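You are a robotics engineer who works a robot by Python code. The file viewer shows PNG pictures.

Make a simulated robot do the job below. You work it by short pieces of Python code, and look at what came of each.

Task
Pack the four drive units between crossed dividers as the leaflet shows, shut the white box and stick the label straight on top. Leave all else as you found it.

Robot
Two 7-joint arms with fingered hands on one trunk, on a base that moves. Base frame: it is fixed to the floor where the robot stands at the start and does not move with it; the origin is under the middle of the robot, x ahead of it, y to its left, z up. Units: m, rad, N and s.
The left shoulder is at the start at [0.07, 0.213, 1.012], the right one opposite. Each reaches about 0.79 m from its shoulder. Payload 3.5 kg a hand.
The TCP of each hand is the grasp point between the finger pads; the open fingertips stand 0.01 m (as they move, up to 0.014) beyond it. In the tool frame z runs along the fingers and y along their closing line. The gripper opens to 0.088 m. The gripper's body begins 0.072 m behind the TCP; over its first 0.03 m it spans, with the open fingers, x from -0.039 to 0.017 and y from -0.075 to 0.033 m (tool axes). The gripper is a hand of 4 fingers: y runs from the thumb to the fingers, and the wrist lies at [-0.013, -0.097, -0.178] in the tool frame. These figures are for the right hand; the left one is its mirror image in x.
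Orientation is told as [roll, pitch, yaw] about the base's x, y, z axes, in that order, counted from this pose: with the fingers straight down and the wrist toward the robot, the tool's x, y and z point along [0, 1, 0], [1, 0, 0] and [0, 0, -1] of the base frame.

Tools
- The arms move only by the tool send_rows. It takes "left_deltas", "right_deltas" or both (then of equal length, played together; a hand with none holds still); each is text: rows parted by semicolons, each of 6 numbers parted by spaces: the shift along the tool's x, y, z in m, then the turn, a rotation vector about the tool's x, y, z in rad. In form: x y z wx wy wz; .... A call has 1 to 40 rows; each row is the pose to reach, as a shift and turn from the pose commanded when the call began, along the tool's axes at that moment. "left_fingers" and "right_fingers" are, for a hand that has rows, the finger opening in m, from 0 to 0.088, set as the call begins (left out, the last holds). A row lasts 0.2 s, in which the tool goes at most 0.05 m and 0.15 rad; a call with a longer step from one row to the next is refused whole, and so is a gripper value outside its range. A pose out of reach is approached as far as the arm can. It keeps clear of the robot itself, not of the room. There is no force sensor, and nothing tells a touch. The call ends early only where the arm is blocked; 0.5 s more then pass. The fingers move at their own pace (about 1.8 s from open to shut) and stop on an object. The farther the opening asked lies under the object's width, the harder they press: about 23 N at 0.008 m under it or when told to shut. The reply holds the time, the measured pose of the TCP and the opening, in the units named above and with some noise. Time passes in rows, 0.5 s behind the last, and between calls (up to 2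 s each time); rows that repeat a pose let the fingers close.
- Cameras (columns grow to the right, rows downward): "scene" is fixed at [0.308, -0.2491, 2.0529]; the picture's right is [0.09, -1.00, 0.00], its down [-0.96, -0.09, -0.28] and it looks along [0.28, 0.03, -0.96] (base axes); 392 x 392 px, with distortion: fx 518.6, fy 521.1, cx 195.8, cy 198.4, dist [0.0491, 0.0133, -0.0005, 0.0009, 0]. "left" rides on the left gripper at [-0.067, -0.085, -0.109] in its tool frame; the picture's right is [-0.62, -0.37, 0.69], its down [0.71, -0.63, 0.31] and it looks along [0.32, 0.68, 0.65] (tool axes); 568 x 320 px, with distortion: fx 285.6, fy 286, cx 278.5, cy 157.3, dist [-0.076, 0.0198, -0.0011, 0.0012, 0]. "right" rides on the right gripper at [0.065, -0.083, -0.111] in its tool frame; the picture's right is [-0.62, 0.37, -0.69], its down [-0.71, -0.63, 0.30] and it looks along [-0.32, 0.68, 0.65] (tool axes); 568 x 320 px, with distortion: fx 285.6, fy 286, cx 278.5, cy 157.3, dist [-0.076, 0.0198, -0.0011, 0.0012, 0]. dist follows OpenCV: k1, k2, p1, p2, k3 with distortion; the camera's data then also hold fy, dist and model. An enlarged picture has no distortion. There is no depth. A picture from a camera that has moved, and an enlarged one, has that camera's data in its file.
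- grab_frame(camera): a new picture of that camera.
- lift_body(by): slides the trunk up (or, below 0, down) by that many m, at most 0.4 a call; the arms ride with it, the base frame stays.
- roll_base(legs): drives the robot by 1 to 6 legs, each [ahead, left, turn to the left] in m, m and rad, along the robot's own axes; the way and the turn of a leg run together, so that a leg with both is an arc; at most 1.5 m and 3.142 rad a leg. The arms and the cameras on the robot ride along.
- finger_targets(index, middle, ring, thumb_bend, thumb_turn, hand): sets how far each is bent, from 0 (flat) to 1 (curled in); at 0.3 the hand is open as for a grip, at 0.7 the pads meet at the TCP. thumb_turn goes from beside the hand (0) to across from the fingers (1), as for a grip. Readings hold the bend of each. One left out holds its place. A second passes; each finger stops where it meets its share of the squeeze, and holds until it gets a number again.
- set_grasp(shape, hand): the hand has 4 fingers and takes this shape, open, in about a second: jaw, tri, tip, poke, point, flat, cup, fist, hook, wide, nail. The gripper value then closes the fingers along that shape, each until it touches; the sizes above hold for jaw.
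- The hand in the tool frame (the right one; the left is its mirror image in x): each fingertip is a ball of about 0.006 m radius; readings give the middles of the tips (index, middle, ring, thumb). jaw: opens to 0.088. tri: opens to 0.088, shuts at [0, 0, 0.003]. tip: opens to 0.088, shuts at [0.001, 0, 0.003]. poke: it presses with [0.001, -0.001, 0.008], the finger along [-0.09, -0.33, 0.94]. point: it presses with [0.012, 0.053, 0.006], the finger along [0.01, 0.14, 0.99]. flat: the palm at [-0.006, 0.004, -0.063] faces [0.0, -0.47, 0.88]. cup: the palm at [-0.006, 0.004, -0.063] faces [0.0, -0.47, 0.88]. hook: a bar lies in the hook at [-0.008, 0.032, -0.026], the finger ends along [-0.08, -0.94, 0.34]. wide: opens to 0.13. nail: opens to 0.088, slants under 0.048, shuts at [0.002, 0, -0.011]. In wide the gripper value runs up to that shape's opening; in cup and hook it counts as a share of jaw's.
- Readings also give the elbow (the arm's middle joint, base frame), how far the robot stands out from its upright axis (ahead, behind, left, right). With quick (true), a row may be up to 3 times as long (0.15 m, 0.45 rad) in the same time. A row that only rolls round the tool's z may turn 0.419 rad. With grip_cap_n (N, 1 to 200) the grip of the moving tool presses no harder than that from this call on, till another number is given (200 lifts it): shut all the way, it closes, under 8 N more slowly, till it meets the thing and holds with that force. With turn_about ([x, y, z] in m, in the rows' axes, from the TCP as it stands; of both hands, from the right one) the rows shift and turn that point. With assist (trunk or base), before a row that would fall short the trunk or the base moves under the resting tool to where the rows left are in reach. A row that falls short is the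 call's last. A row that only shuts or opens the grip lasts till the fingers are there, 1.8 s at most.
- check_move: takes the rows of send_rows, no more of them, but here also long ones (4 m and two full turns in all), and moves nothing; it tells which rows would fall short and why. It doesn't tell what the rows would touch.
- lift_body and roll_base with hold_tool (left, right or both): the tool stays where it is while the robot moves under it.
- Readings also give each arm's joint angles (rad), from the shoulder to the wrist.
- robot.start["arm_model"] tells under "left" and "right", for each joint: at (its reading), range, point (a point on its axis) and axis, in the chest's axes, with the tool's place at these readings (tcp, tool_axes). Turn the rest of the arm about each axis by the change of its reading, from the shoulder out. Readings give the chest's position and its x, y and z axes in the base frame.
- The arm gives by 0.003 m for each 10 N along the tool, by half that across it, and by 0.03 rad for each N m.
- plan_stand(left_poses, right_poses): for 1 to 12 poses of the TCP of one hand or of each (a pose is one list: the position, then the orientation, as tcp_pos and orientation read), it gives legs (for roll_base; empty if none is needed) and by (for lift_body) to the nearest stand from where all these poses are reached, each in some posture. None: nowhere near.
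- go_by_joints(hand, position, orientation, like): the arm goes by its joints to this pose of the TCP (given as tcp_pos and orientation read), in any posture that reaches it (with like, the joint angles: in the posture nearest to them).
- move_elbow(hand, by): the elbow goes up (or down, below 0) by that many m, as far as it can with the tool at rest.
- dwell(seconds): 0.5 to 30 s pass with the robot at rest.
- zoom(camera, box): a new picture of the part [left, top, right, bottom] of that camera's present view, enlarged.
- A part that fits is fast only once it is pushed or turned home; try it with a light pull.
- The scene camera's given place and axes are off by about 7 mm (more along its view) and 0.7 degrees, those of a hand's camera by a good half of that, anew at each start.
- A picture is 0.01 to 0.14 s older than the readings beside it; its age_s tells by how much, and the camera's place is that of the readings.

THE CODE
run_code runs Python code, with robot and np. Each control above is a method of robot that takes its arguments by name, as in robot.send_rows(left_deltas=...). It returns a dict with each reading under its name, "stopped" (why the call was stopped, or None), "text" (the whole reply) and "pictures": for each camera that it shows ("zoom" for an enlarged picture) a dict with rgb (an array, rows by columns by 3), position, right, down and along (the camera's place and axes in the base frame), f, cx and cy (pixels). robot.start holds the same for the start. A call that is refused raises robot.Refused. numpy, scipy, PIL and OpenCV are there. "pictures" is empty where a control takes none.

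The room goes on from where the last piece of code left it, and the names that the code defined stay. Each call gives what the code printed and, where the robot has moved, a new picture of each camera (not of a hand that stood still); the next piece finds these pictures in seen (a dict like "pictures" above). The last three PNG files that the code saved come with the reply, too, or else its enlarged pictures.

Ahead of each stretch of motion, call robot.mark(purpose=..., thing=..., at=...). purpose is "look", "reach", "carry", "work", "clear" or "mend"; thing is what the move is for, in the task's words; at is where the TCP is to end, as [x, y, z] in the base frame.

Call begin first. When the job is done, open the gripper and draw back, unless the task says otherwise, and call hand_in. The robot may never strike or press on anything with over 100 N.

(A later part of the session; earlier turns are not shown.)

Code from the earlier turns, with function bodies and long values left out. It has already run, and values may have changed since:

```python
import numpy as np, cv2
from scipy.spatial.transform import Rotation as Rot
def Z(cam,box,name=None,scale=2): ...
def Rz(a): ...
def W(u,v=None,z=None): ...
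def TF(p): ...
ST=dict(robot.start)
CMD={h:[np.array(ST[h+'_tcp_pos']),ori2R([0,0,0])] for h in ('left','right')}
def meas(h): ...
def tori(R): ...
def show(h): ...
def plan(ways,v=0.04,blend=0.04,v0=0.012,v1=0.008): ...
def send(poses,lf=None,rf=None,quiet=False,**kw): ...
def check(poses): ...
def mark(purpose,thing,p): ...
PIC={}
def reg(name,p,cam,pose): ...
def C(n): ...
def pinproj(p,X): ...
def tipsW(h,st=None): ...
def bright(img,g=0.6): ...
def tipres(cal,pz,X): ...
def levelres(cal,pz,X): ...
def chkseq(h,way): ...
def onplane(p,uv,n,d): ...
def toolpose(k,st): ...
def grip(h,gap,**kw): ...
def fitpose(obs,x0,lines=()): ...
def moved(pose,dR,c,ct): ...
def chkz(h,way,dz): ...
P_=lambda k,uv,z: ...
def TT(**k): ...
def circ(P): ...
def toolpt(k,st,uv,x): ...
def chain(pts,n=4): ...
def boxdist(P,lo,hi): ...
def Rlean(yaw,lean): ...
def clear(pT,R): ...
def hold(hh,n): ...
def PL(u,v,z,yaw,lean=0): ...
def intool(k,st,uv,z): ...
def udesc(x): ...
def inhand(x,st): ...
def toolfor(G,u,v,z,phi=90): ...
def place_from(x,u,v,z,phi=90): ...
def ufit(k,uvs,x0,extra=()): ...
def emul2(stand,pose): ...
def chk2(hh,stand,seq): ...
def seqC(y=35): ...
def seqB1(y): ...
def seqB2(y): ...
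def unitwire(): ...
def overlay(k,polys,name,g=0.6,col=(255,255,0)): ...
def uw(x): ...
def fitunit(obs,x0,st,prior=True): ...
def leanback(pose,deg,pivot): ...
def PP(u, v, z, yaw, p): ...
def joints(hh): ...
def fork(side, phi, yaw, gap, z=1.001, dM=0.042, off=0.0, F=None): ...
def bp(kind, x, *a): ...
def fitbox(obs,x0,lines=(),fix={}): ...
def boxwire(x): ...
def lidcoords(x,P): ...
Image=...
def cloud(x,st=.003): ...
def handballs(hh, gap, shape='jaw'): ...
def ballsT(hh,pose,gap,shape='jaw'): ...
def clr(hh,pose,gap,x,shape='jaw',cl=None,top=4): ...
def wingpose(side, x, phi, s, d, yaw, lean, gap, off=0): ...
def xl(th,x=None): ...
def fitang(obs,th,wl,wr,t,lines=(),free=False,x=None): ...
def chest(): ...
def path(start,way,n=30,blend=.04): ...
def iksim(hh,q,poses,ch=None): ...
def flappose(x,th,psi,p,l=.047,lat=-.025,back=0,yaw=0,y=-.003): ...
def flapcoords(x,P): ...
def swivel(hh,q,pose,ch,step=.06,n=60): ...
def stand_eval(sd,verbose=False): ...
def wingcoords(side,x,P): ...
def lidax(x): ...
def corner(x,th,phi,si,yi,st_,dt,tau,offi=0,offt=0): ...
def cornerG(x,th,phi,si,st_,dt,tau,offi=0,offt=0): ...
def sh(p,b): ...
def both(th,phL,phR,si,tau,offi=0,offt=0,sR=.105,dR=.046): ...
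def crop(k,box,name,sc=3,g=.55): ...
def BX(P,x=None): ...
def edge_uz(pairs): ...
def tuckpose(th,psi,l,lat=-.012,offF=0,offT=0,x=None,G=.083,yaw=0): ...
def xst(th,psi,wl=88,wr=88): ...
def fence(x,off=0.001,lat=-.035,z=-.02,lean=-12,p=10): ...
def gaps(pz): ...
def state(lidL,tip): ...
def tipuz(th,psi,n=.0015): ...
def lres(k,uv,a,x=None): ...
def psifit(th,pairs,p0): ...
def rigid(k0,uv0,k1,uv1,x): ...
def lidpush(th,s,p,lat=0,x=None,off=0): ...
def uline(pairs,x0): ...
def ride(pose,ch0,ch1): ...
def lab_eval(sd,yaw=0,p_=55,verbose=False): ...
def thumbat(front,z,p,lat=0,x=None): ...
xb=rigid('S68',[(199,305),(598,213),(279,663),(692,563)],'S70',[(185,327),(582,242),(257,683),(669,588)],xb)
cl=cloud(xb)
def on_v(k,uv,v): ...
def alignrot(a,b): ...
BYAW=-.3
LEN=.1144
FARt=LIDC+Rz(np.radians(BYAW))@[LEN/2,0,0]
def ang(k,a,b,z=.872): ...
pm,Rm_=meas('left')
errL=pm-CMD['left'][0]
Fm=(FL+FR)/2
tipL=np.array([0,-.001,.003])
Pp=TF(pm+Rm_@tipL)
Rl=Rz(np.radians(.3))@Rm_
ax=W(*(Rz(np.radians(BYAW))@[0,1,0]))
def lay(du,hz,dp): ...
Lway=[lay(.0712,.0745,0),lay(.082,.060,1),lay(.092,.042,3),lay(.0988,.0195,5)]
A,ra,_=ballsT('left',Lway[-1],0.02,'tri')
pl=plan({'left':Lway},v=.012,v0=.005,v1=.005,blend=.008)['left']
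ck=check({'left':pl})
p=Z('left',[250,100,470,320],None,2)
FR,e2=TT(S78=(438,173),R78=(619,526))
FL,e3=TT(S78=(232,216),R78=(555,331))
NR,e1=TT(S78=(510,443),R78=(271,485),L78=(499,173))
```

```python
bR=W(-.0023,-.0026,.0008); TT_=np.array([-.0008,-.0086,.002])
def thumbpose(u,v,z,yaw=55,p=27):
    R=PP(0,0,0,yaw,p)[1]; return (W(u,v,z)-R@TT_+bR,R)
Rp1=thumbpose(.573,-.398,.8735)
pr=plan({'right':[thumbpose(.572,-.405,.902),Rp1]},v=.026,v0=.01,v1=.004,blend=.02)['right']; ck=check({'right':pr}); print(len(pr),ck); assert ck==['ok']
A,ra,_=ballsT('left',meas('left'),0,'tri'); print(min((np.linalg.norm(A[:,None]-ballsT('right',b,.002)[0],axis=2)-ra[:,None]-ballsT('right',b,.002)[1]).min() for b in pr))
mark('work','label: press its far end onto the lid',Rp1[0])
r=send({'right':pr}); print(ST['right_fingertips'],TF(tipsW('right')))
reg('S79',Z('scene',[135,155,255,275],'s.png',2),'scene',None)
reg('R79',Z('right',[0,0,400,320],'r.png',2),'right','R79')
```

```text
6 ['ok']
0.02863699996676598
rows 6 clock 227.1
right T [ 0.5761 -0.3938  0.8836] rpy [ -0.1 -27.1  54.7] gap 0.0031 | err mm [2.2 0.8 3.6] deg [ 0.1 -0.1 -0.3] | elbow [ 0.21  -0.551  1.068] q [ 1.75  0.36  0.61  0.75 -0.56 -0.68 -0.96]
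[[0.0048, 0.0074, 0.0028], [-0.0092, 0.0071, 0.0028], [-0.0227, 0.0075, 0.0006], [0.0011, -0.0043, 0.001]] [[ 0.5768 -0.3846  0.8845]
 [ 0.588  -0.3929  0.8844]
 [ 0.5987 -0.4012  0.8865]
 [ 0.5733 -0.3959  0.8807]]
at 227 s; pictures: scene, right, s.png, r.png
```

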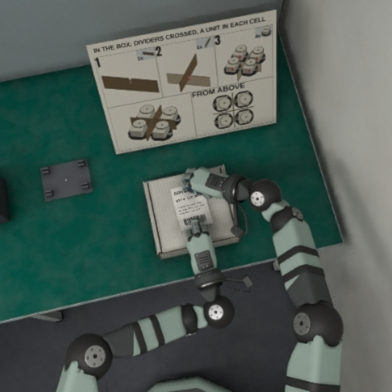

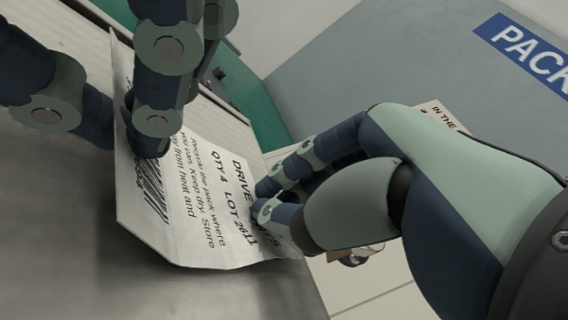

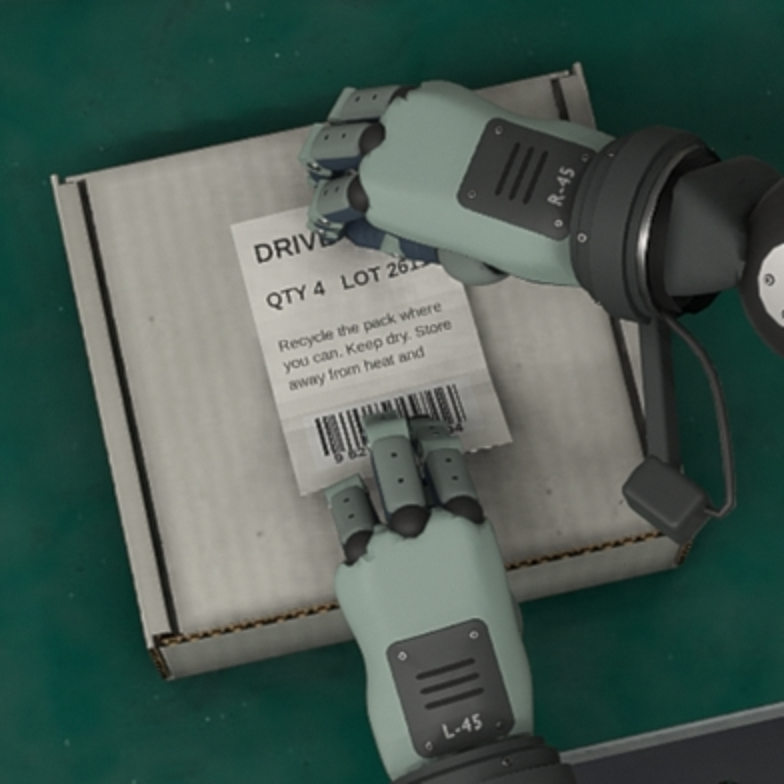

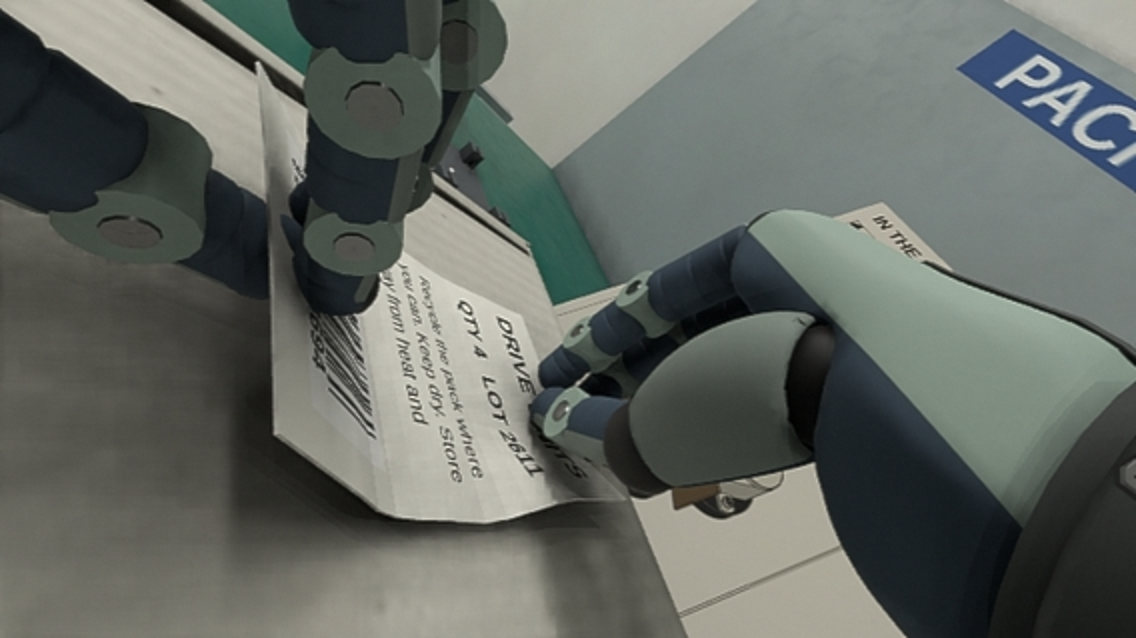

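```python
r=robot.grab_frame(camera='left'); 
p=Z('left',[250,100,470,320],None,2); reg('L79',p,'left','L79'); Image.fromarray(bright(p['rgb'],.8)).save('l.png')
reg('S79z',Z('scene',[160,175,220,235],'s.png',2),'scene',None)
p=Z('right',[130,180,330,300],None,2); reg('R79z',p,'right','R79'); Image.fromarray(bright(p['rgb'],.8)).save('r.png')
show('left')
```

```text
left T [ 0.4886 -0.3924  0.8935] rpy [ -2.3 -54.5   5.6] gap 0.0 | err mm [-0.7  2.  -0.3] deg [-0.2  0.2 -0.4] | elbow [ 0.253 -0.122  1.001] q [ 1.47 -0.19  1.09  1.25 -0.7   1.65 -1.78]
at 227 s; pictures: l.png, s.png, r.png
```

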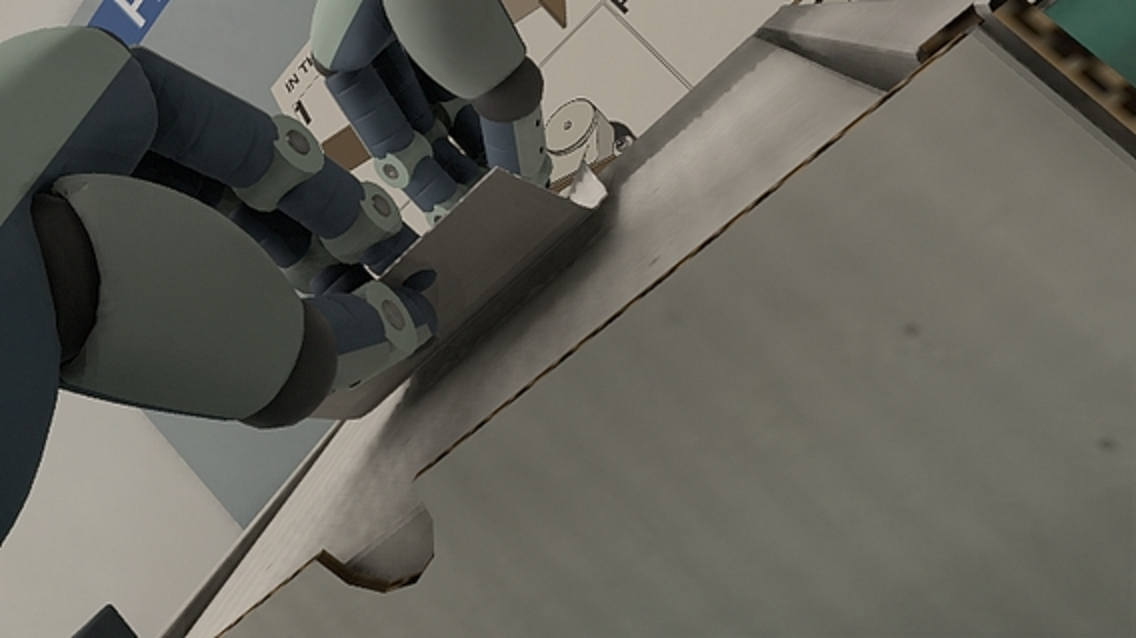

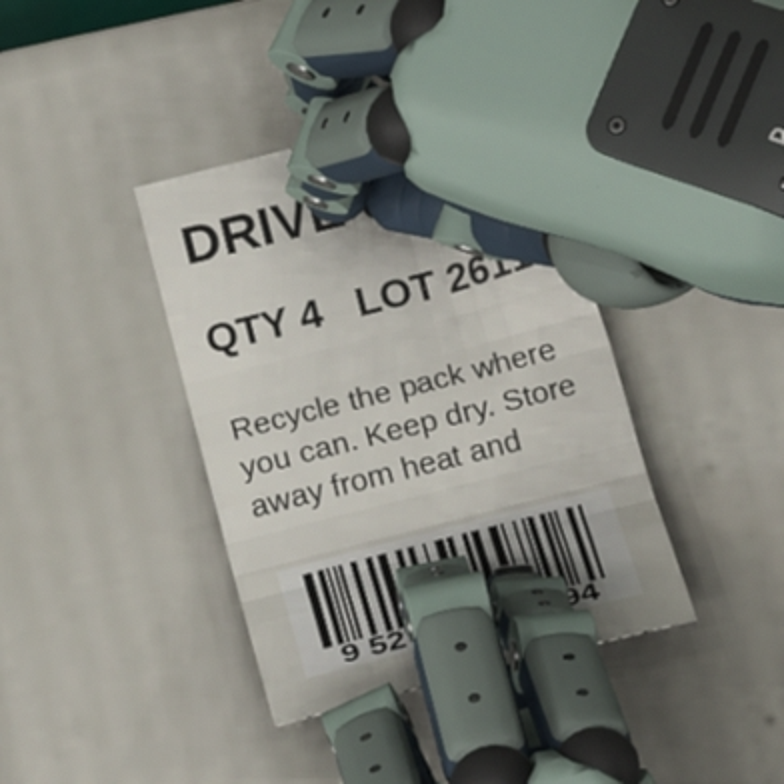

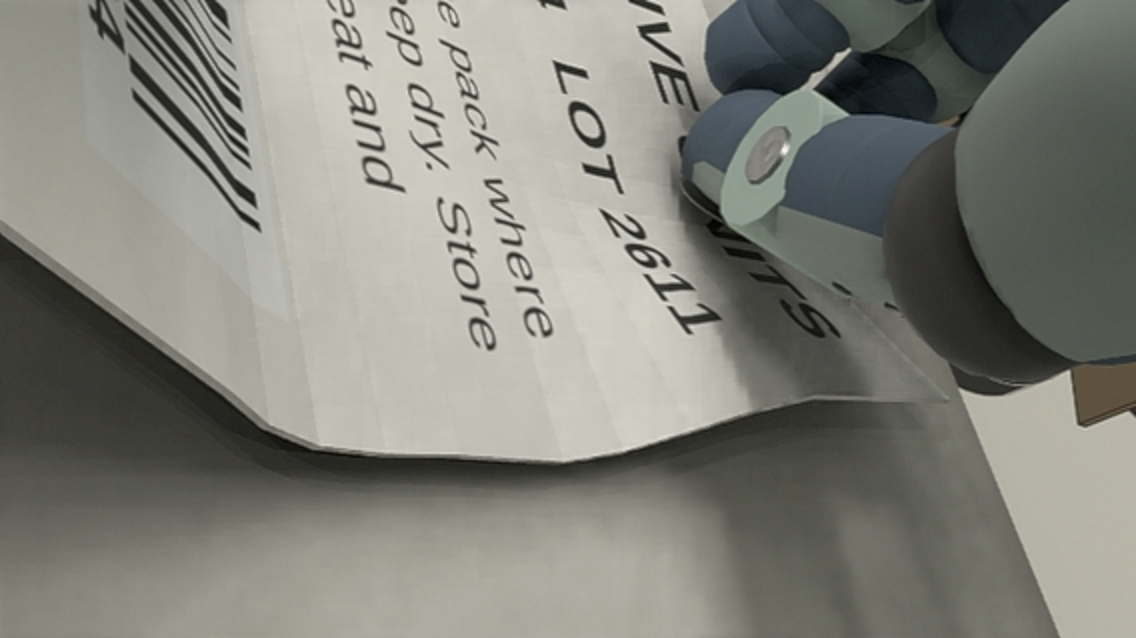

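```python
print('far edge',ang('S79z',(134,187),(290,149),.874),'left edge',ang('S79z',(134,187),(225,530),.874),'box',ang('S79',(90,173),(570,71)),ang('S79',(87,182),(177,630)),ang('S79',(170,634),(660,530)))
print('FR corner',TT(R79z=(949,401),L79=(586,160)),'NR',TT(R79=(274,433),L79=(497,168),S79z=(697,619)),'FL',P_('S79z',(134,187),.874))
for uv in[(268,428),(318,447),(565,462),(812,398),(949,401)]: print(uv,on_v('R79z',uv,-.426))
```

```text
far edge 1.34 left edge 2.04 box -0.35 -0.68 -0.81
FR corner (array([ 0.599 , -0.4185,  0.8798]), [0.0008, 0.0008]) NR (array([ 0.4834, -0.4274,  0.8952]), [0.0008, 0.0005, 0.0005]) FL [ 0.5893 -0.3491  0.874 ]
(268, 428) [ 0.5103 -0.426   0.8789]
(318, 447) [ 0.5155 -0.426   0.877 ]
(565, 462) [ 0.5383 -0.426   0.8763]
(812, 398) [ 0.5539 -0.426   0.8884]
(949, 401) [ 0.5738 -0.426   0.8905]
at 227 s; pictures: none, as the robot has not moved
```

```python
up=thumbpose(.572,-.400,.895); ov=thumbpose(.570,-.408,.900)
pr=plan({'right':[up,ov]},v=.012,v0=.008,v1=.004,blend=.005)['right']
mark('work','label: press it down part by part',thumbpose(.572,-.407,.875)[0])
r=send({'right':pr},rf=0.0,grip_cap_n=23); print(ST['right_fingertips'],TF(tipsW('right')))
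p=Z('left',[250,100,470,320],None,2); reg('L80',p,'left','L80'); Image.fromarray(bright(p['rgb'],.8)).save('l.png')
reg('S80',Z('scene',[160,175,220,235],'s.png',2),'scene',None)
reg('R80',Z('right',[0,0,400,320],'r.png',2),'right','R80')
```

```text
rows 4 clock 228.8
right T [ 0.5726 -0.4037  0.9065] rpy [  0.2 -26.8  54.6] gap 0.0001 | err mm [1.7 0.9 0. ] deg [-0.1  0.2 -0.4] | elbow [ 0.203 -0.558  1.088] q [ 1.82  0.39  0.58  0.81 -0.56 -0.68 -0.94]
[[0.0061, 0.0026, 0.0027], [-0.0074, 0.003, 0.0023], [-0.023, 0.0024, 0.0008], [-0.0003, 0.0023, -0.0002]] [[ 0.5697 -0.3973  0.9053]
 [ 0.5808 -0.4049  0.9058]
 [ 0.5929 -0.4149  0.9068]
 [ 0.574  -0.4023  0.9077]]
at 229 s; pictures: scene, right, l.png, s.png, r.png
```

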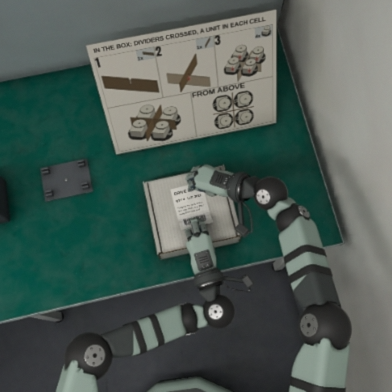

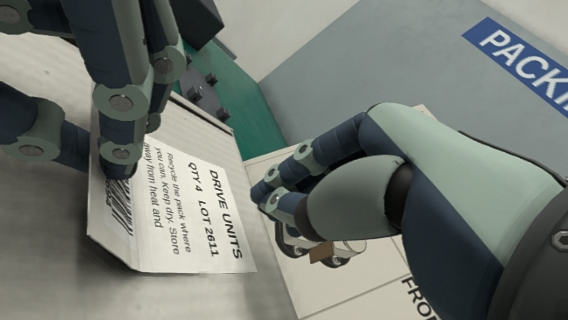

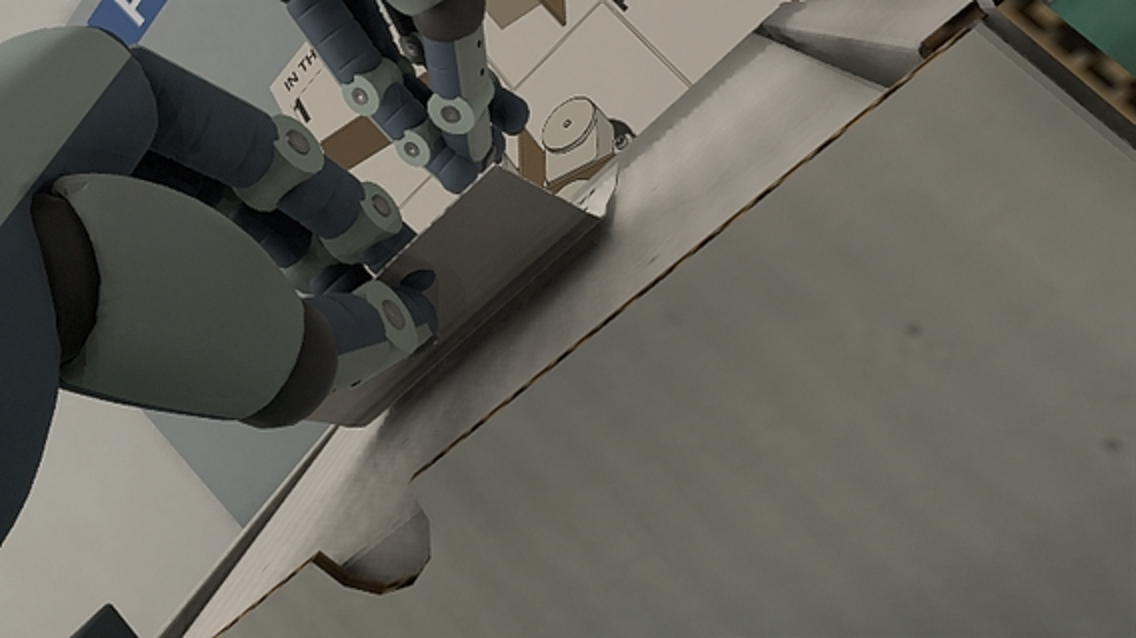

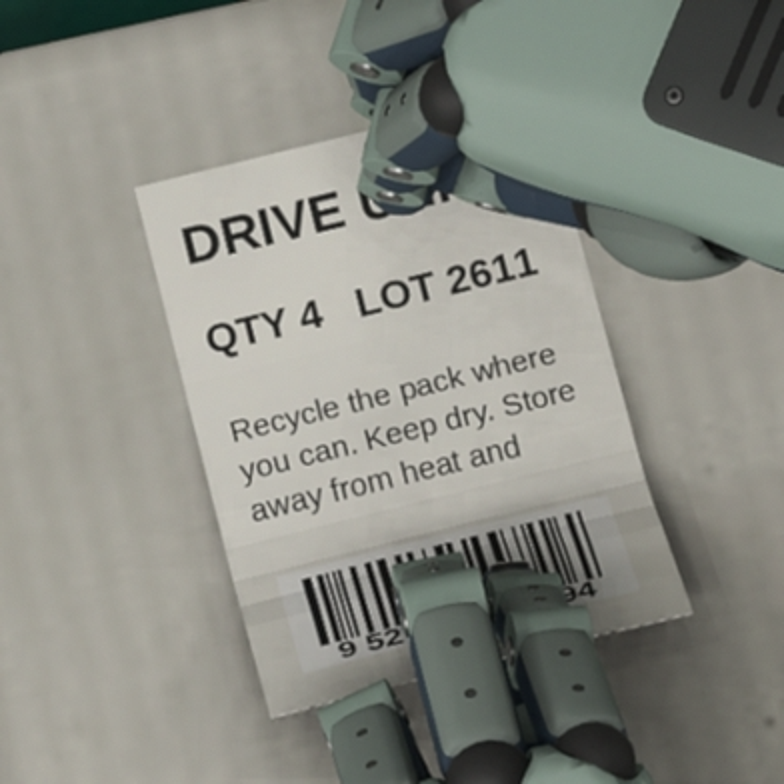

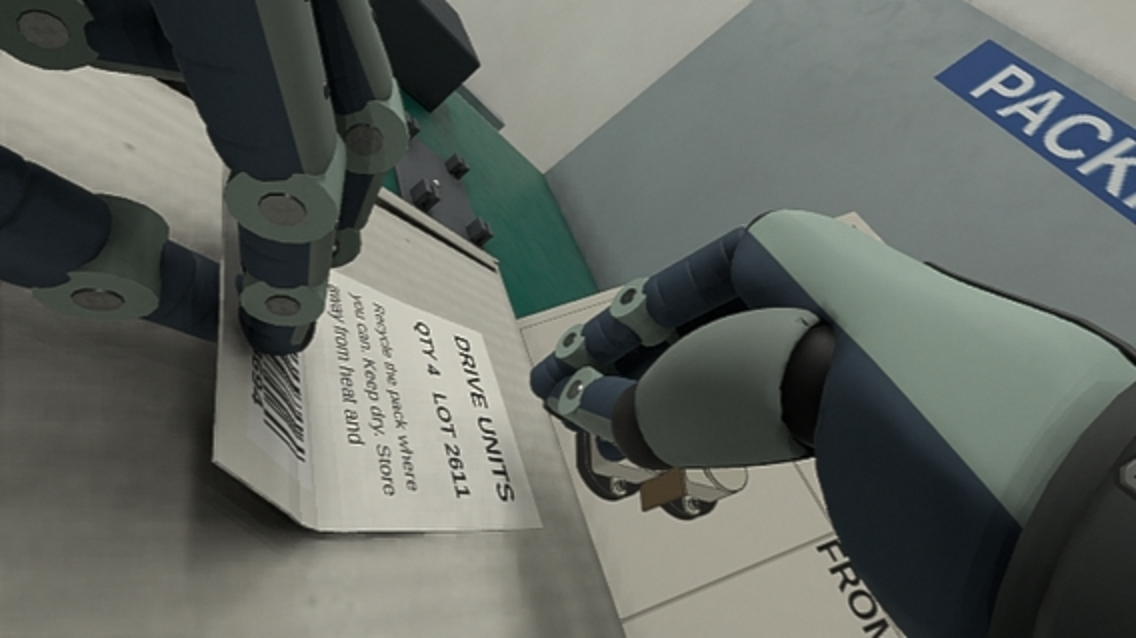

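```python
print('far edge',ang('S80',(135,187),(366,131),.874),'left edge',ang('S80',(135,187),(215,505),.874),'right edge',ang('S80',(579,232),(640,452),.874))
LO=P_('S80',(135,187),.874); LR=Rz(np.radians(1.3))
def labpt(a,b): return LO+LR@[-a,-b,0]      # a from the far edge, b from the left edge
IT=np.array([.002,.0027,.0027]); bR=W(-.0017,-.001,0)
def dab(a,b,dz,yaw=55,p=27,lean=-3):
    P=labpt(a,b); P[2]=.8795-(.573-P[0])*.036+dz; R=PP(0,0,0,yaw,p)[1]@Rot.from_rotvec([0,np.radians(lean),0]).as_matrix(); return (W(*P)-R@IT+bR,R)
pr=[dab(.02,.056,.014),dab(.02,.056,.005),dab(.02,.056,0),dab(.02,.056,-.003),dab(.02,.056,-.0055)]
A,ra,_=ballsT('left',meas('left'),0.012,'tri'); B,rb,_=ballsT('right',pr[-1],0); print((np.linalg.norm(A[:,None]-B,axis=2)-ra[:,None]-rb).min(),TF(pr[0][0]-CMD['right'][0])); assert check({'right':pr})==['ok']
mark('work','label: press it down part by part',pr[-1][0])
r=send({'right':pr}); print(TF(tipsW('right')))
reg('R81',Z('right',[0,0,400,320],'r0.png',2),'right','R81')
c0,R0_=CMD['left']; R2=Rot.from_rotvec(ax*np.radians(8)).as_matrix()@R0_
pl=[(c0+W(0,0,.001),R0_),(c0+W(-.002,0,.003),R0_)]; CMD_save=CMD['left']; CMD['left']=list(pl[-1]); pl+=plan({'left':[(c0+W(-.03,0,.006),R0_),(c0+W(-.052,.012,.022),R2)]},v=.014,v0=.005,v1=.008,blend=.015)['left']; CMD['left']=CMD_save
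print([clr('left',p_,.014,xb,'tri',None,1)[0] for p_ in pl[1:]],check({'left':pl}))
```

```text
far edge 1.28 left edge 1.34 right edge 1.69
0.03901450126968854 [-0.0027 -0.0062 -0.0118]
rows 5 clock 230.2
right T [ 0.571  -0.4094  0.8795] rpy [ -2.9 -27.5  54.7] gap 0.0001 | err mm [2.8 1.5 4.3] deg [ 0.5 -0.2 -0.2] | elbow [ 0.2   -0.563  1.086] q [ 1.82  0.4   0.53  0.87 -0.58 -0.57 -1.  ]
[[ 0.5683 -0.4029  0.878 ]
 [ 0.579  -0.4105  0.8797]
 [ 0.591  -0.421   0.8809]
 [ 0.5721 -0.4074  0.8803]]
[(4, 'thumb', 'lid'), (4, 'thumb', 'lid'), (6, 'thumb', 'box'), (8, 'thumb', 't'), (13, 'thumb', 'box'), (18, 'thumb', 'box'), (23, 'thumb', 'box'), (27, 'thumb', 'box')] ['ok']
at 230 s; pictures: scene, right, r0.png
```

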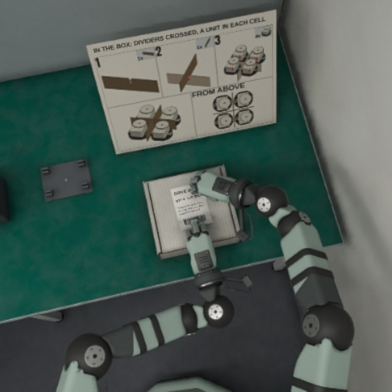

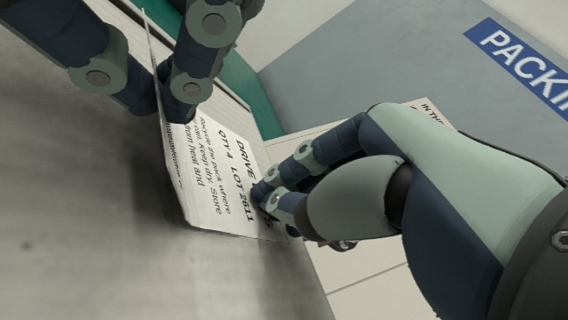

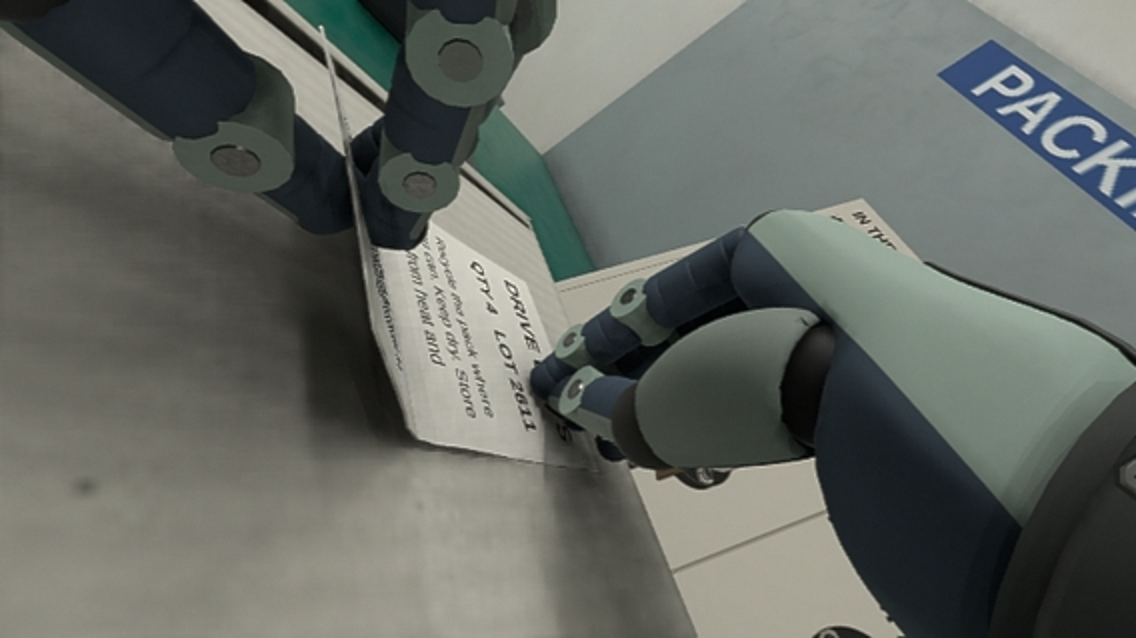

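```python
pl=[(c0+W(0,0,.001),R0_),(c0+W(-.001,0,.0025),R0_),(c0+W(-.005,0,.0035),R0_),(c0+W(-.012,0,.004),R0_),(c0+W(-.021,0,.005),R0_)]
CMD_save=CMD['left']; CMD['left']=list(pl[-1]); Lrest=PP(.45,-.24,.96,-15,40)
pl+=plan({'left':[(c0+W(-.045,.004,.014),R0_),PP(.44,-.33,.935,-3,48),Lrest]},v=.034,v0=.012,v1=.01,blend=.025)['left']; CMD['left']=CMD_save
B,rb,_=ballsT('right',meas('right'),0); print([(clr('left',p_,.016,xb,'tri',cl,1)[0][0]) for p_ in pl],min((np.linalg.norm(ballsT('left',a,.016,'tri')[0][:,None]-B,axis=2)-ballsT('left',a,.016,'tri')[1][:,None]-rb).min() for a in pl))
ck=check({'left':pl}); print(ck); assert ck==['ok']
mark('clear','label',Lrest[0])
r=send({'left':pl},lf=.016,grip_cap_n=23)
reg('S82',Z('scene',[135,155,255,275],'s.png',2),'scene',None)
reg('R82',Z('right',[0,0,400,320],'r.png',2),'right','R82')
```

```text
[1, 3, 4, 4, 5, 10, 18, 31, 44, 54, 65, 77, 85] 0.03510296808135592
['ok']
rows 13 clock 233.9
left T [ 0.4504 -0.2346  0.9605] rpy [ -0.1 -40.2 -15.2] gap 0.0173 | err mm [0.4 5.4 0.5] deg [-0.1 -0.2 -0.2] | elbow [0.218 0.056 0.878] q [ 0.89  0.41  2.13  2.14 -0.61  1.39 -2.75]
at 234 s; pictures: scene, left, s.png, r.png
```

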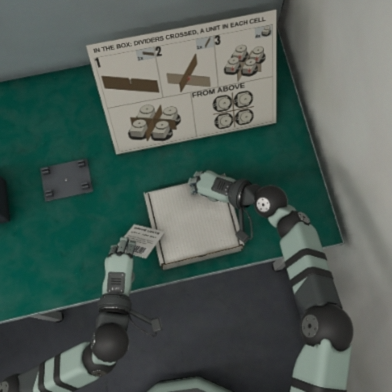

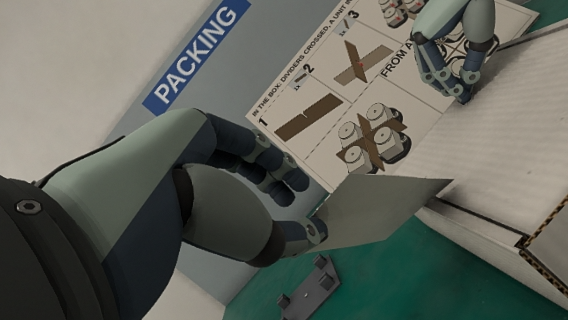

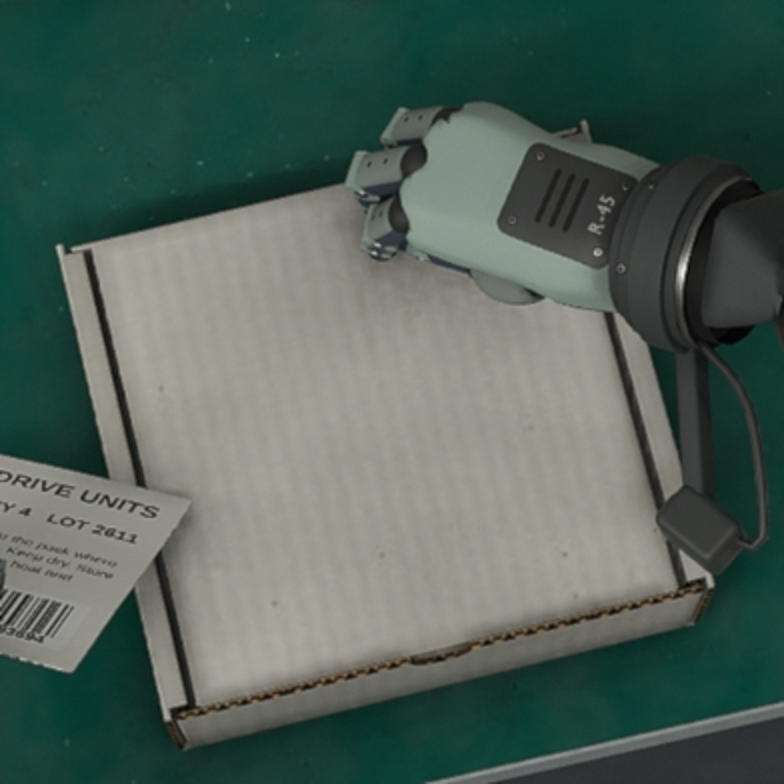

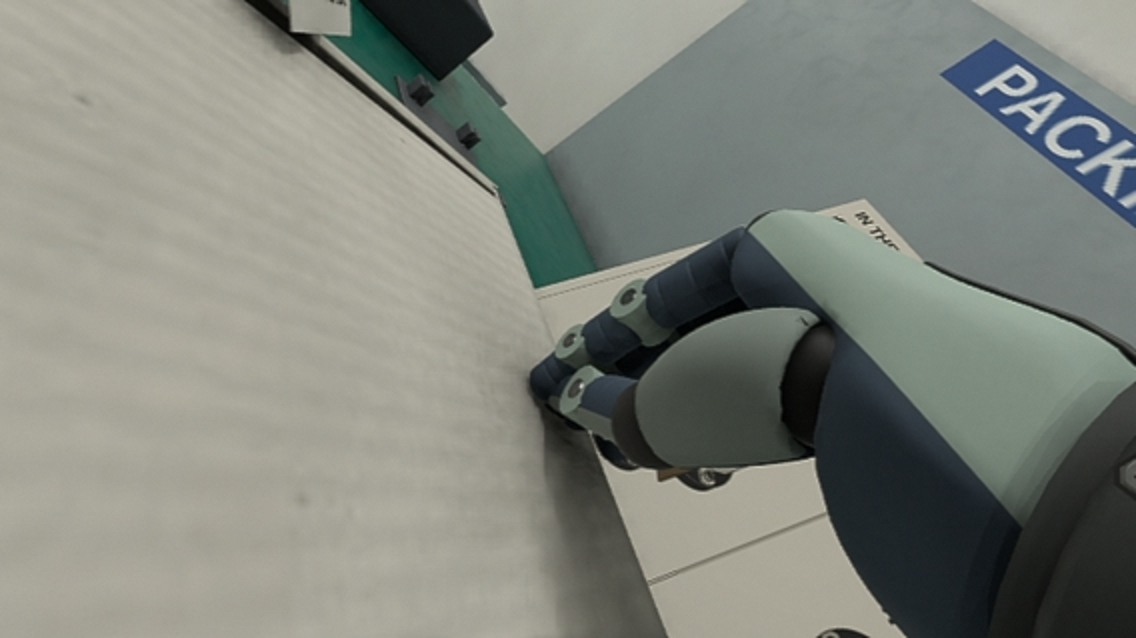

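```python
print(ST['left_fingertips'],TF(tipsW('left')),joints('left')[3:].round(3))
p=Z('left',[270,160,390,280],None,2); reg('L82z',p,'left','L82'); Image.fromarray(bright(p['rgb'],.6)).save('a.png')
p=Z('left',[250,100,470,320],None,2); reg('L82',p,'left','L82'); Image.fromarray(bright(p['rgb'],.7)).save('l.png')
reg('S82z',Z('scene',[100,210,170,280],'s.png',2),'scene',None)
```

```text
[[-0.0068, 0.0126, 0.0029], [0.0068, 0.014, 0.0037], [0.0211, -0.006, -0.0462], [-0.0002, -0.0159, 0.0033]] [[ 0.4597 -0.2441  0.9664]
 [ 0.4648 -0.2314  0.9667]
 [ 0.4228 -0.2052  0.9919]
 [ 0.4407 -0.2322  0.9477]] [[ 0.217  0.059  0.877]
 [ 0.25  -0.14   0.973]
 [ 0.268 -0.173  1.035]
 [ 0.32  -0.187  1.023]]
at 234 s; pictures: a.png, l.png, s.png
```

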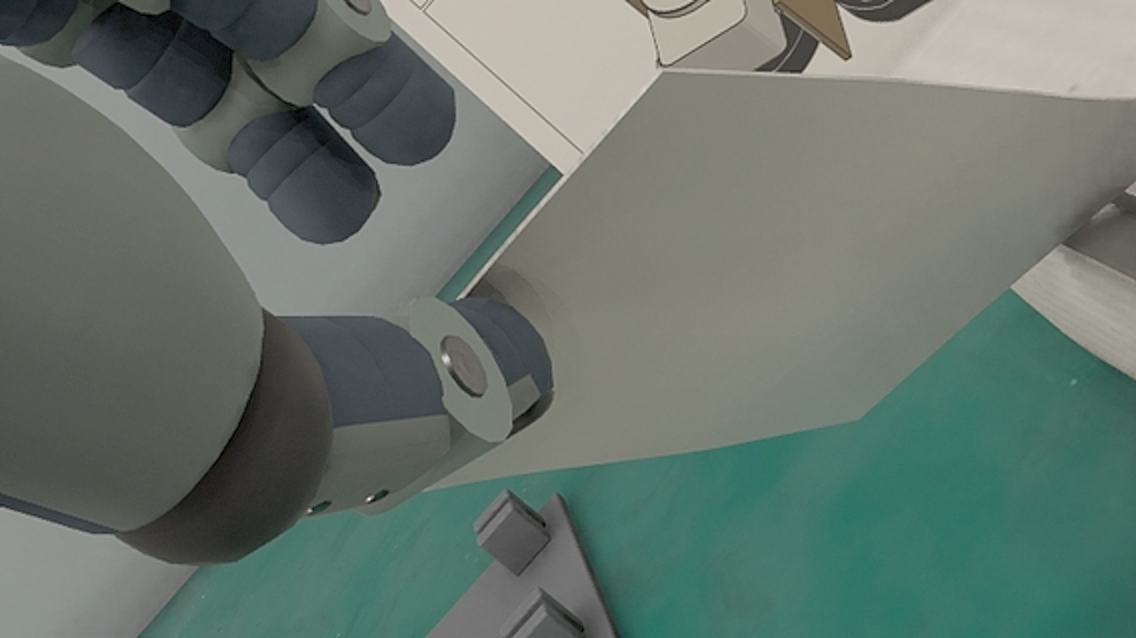

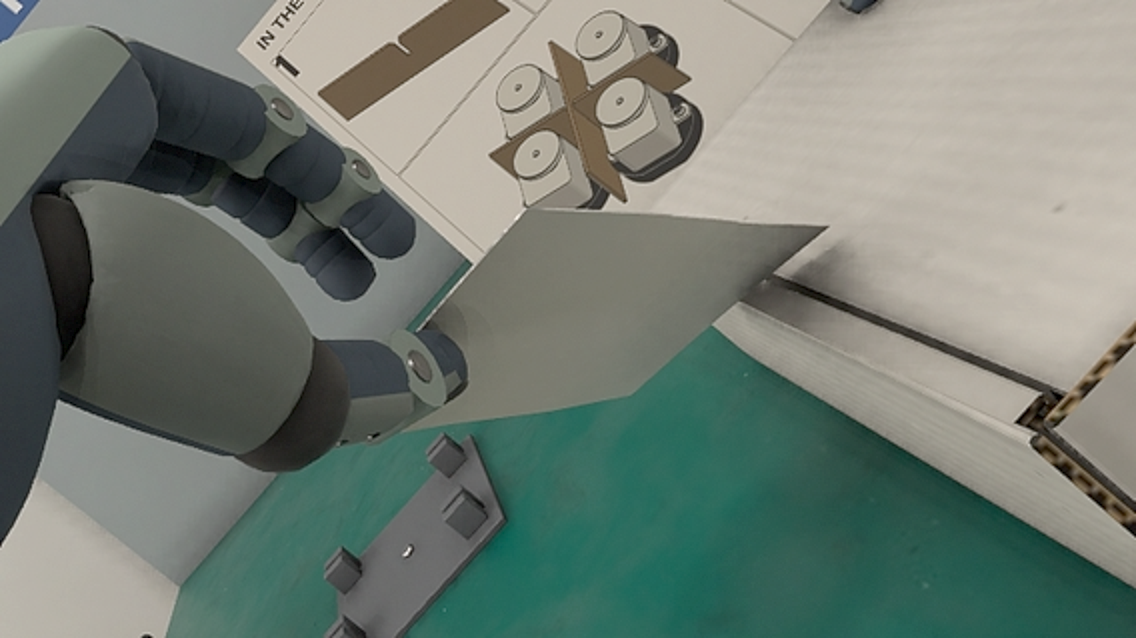

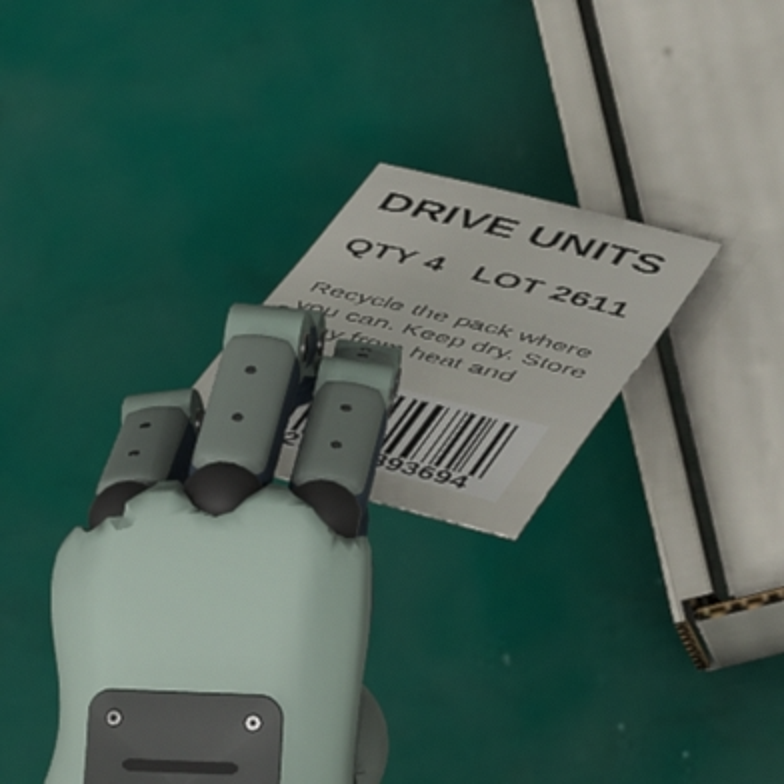

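```python
FR,e2=TT(L82=(829,226),S82z=(721,243),R82=(352,35)); FL,e3=TT(L82=(631,395),S82z=(380,163)); NR,e1=TT(L82=(527,208),S82z=(517,541)); print(FR,e2,FL,e3,NR,e1)
w_=(FL-FR)/np.linalg.norm(FL-FR); print('w',w_,np.linalg.norm(FL-FR),'chord',np.linalg.norm(FR-NR))
pm,Rm_=meas('left'); tl=lambda P:Rm_.T@(W(*P)-pm); print('in tool: NR',tl(NR),'FR',tl(FR),'FL',tl(FL),'thumb',ST['left_fingertips'][3])
def on_pl(k,uv,P0,n):
    c_=C(k); o=TF(np.array(c_['position'])); d=TF(c_['along']+c_['right']*(uv[0]-c_['cx'])/c_['f']+c_['down']*(uv[1]-c_['cy'])/c_.get('fy',c_['f'])); return o+d*((P0-o)@n)/(d@n)
E=np.array([on_pl('S82z',uv,NR,w_) for uv in[(517,541),(560,478),(590,437),(650,350),(721,243)]]); print(E)
th_=TF(tipsW('left'))[3]; d0=(E[1]-E[0]); print('near patch slope',np.degrees(np.arcsin(-d0[2]/np.linalg.norm(d0))))
xb=rigid('S77',[(51,174),(580,62),(146,646),(697,523)],'S82',[(56,245),(586,121),(163,718),(715,582)],xb)
print('box',ang('S82',(95,245),(340,186)),ang('S82',(93,250),(198,705)),ang('S82',(190,707),(690,586)))
```

```text
[ 0.4958 -0.3152  0.8816] [0.0051, 0.0047, 0.009] [ 0.5272 -0.249   0.8666] [0.0001, 0.0001] [ 0.4258 -0.2663  0.9572] [0.0003, 0.0003]
w [ 0.4192  0.8853 -0.2015] 0.07482327281974721 chord 0.11399029089275842
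in tool: NR [-0.0371 -0.0139 -0.0074] FR [-0.0659 -0.0014  0.1022] FL [ 0.0063 -0.0012  0.122 ] thumb [-0.0002, -0.0159, 0.0033]
[[ 0.426  -0.2666  0.9564]
 [ 0.4389 -0.2761  0.9414]
 [ 0.4477 -0.2828  0.9303]
 [ 0.4668 -0.2969  0.9079]
 [ 0.4913 -0.3147  0.8806]]
near patch slope 42.93587496523392
rigid [ 0.5959 -0.3854  1.1687] res mm [[0.3, -0.2], [0.5, -0.0], [-0.5, -0.0], [-0.3, 0.3]]
box 1.2 0.91 0.76
at 234 s; pictures: none, as the robot has not moved
```

```python
import inspect
reg('S90',Z('scene',[135,155,255,275],'s90.png'),'scene',None)
reg('L90',Z('left',[150,40,520,320],'l90.png'),'left',meas('left'))
reg('R90',Z('right',[0,0,568,320],'r90.png'),'right',meas('right'))
for k in list(PIC)[-12:]: print(k,PIC[k][1],PIC[k][0]['rgb'].shape, PIC[k][2] is None)
show('left');show('right'); print(ST['left_fingertips'],ST['left_bend'],ST['right_fingertips'])
print(xb, LEN, FR, FL, NR)
```

```text
L80 left (638, 1136, 3) False
S80 scene (784, 784, 3) True
R80 right (638, 1136, 3) False
R81 right (638, 1136, 3) False
S82 scene (784, 784, 3) True
R82 right (638, 1136, 3) False
L82z left (638, 1136, 3) False
L82 left (638, 1136, 3) False
S82z scene (784, 784, 3) True
S90 scene (784, 784, 3) True
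L90 left (638, 1136, 3) False
R90 right (638, 1136, 3) False
left T [ 0.4504 -0.2346  0.9605] rpy [ -0.1 -40.2 -15.2] gap 0.0173 | err mm [0.4 5.4 0.5] deg [-0.1 -0.2 -0.2] | elbow [0.218 0.056 0.878] q [ 0.89  0.41  2.13  2.14 -0.61  1.39 -2.75]
right T [ 0.5706 -0.4079  0.8795] rpy [ -3.  -27.3  54.7] gap 0.0001 | err mm [2.3 3.  4.3] deg [ 0.3 -0.2 -0.3] | elbow [ 0.201 -0.566  1.086] q [ 1.81  0.4   0.53  0.87 -0.58 -0.58 -1.  ]
[[-0.0068, 0.0126, 0.0029], [0.0068, 0.014, 0.0037], [0.0211, -0.006, -0.0462], [-0.0002, -0.0159, 0.0033]] [0.64, 0.63, 0.95, 0.62, 1.0] [[0.0061, 0.0026, 0.0027], [-0.0071, 0.0033, 0.0019], [-0.023, 0.0024, 0.0008], [0.0003, 0.0023, 0.0003]]
[ 0.5959 -0.3854  1.1687 90.     90.     90.     90.    ] 0.1144 [ 0.4958 -0.3152  0.8816] [ 0.5272 -0.249   0.8666] [ 0.4258 -0.2663  0.9572]
at 234 s; pictures: s90.png, l90.png, r90.png
```

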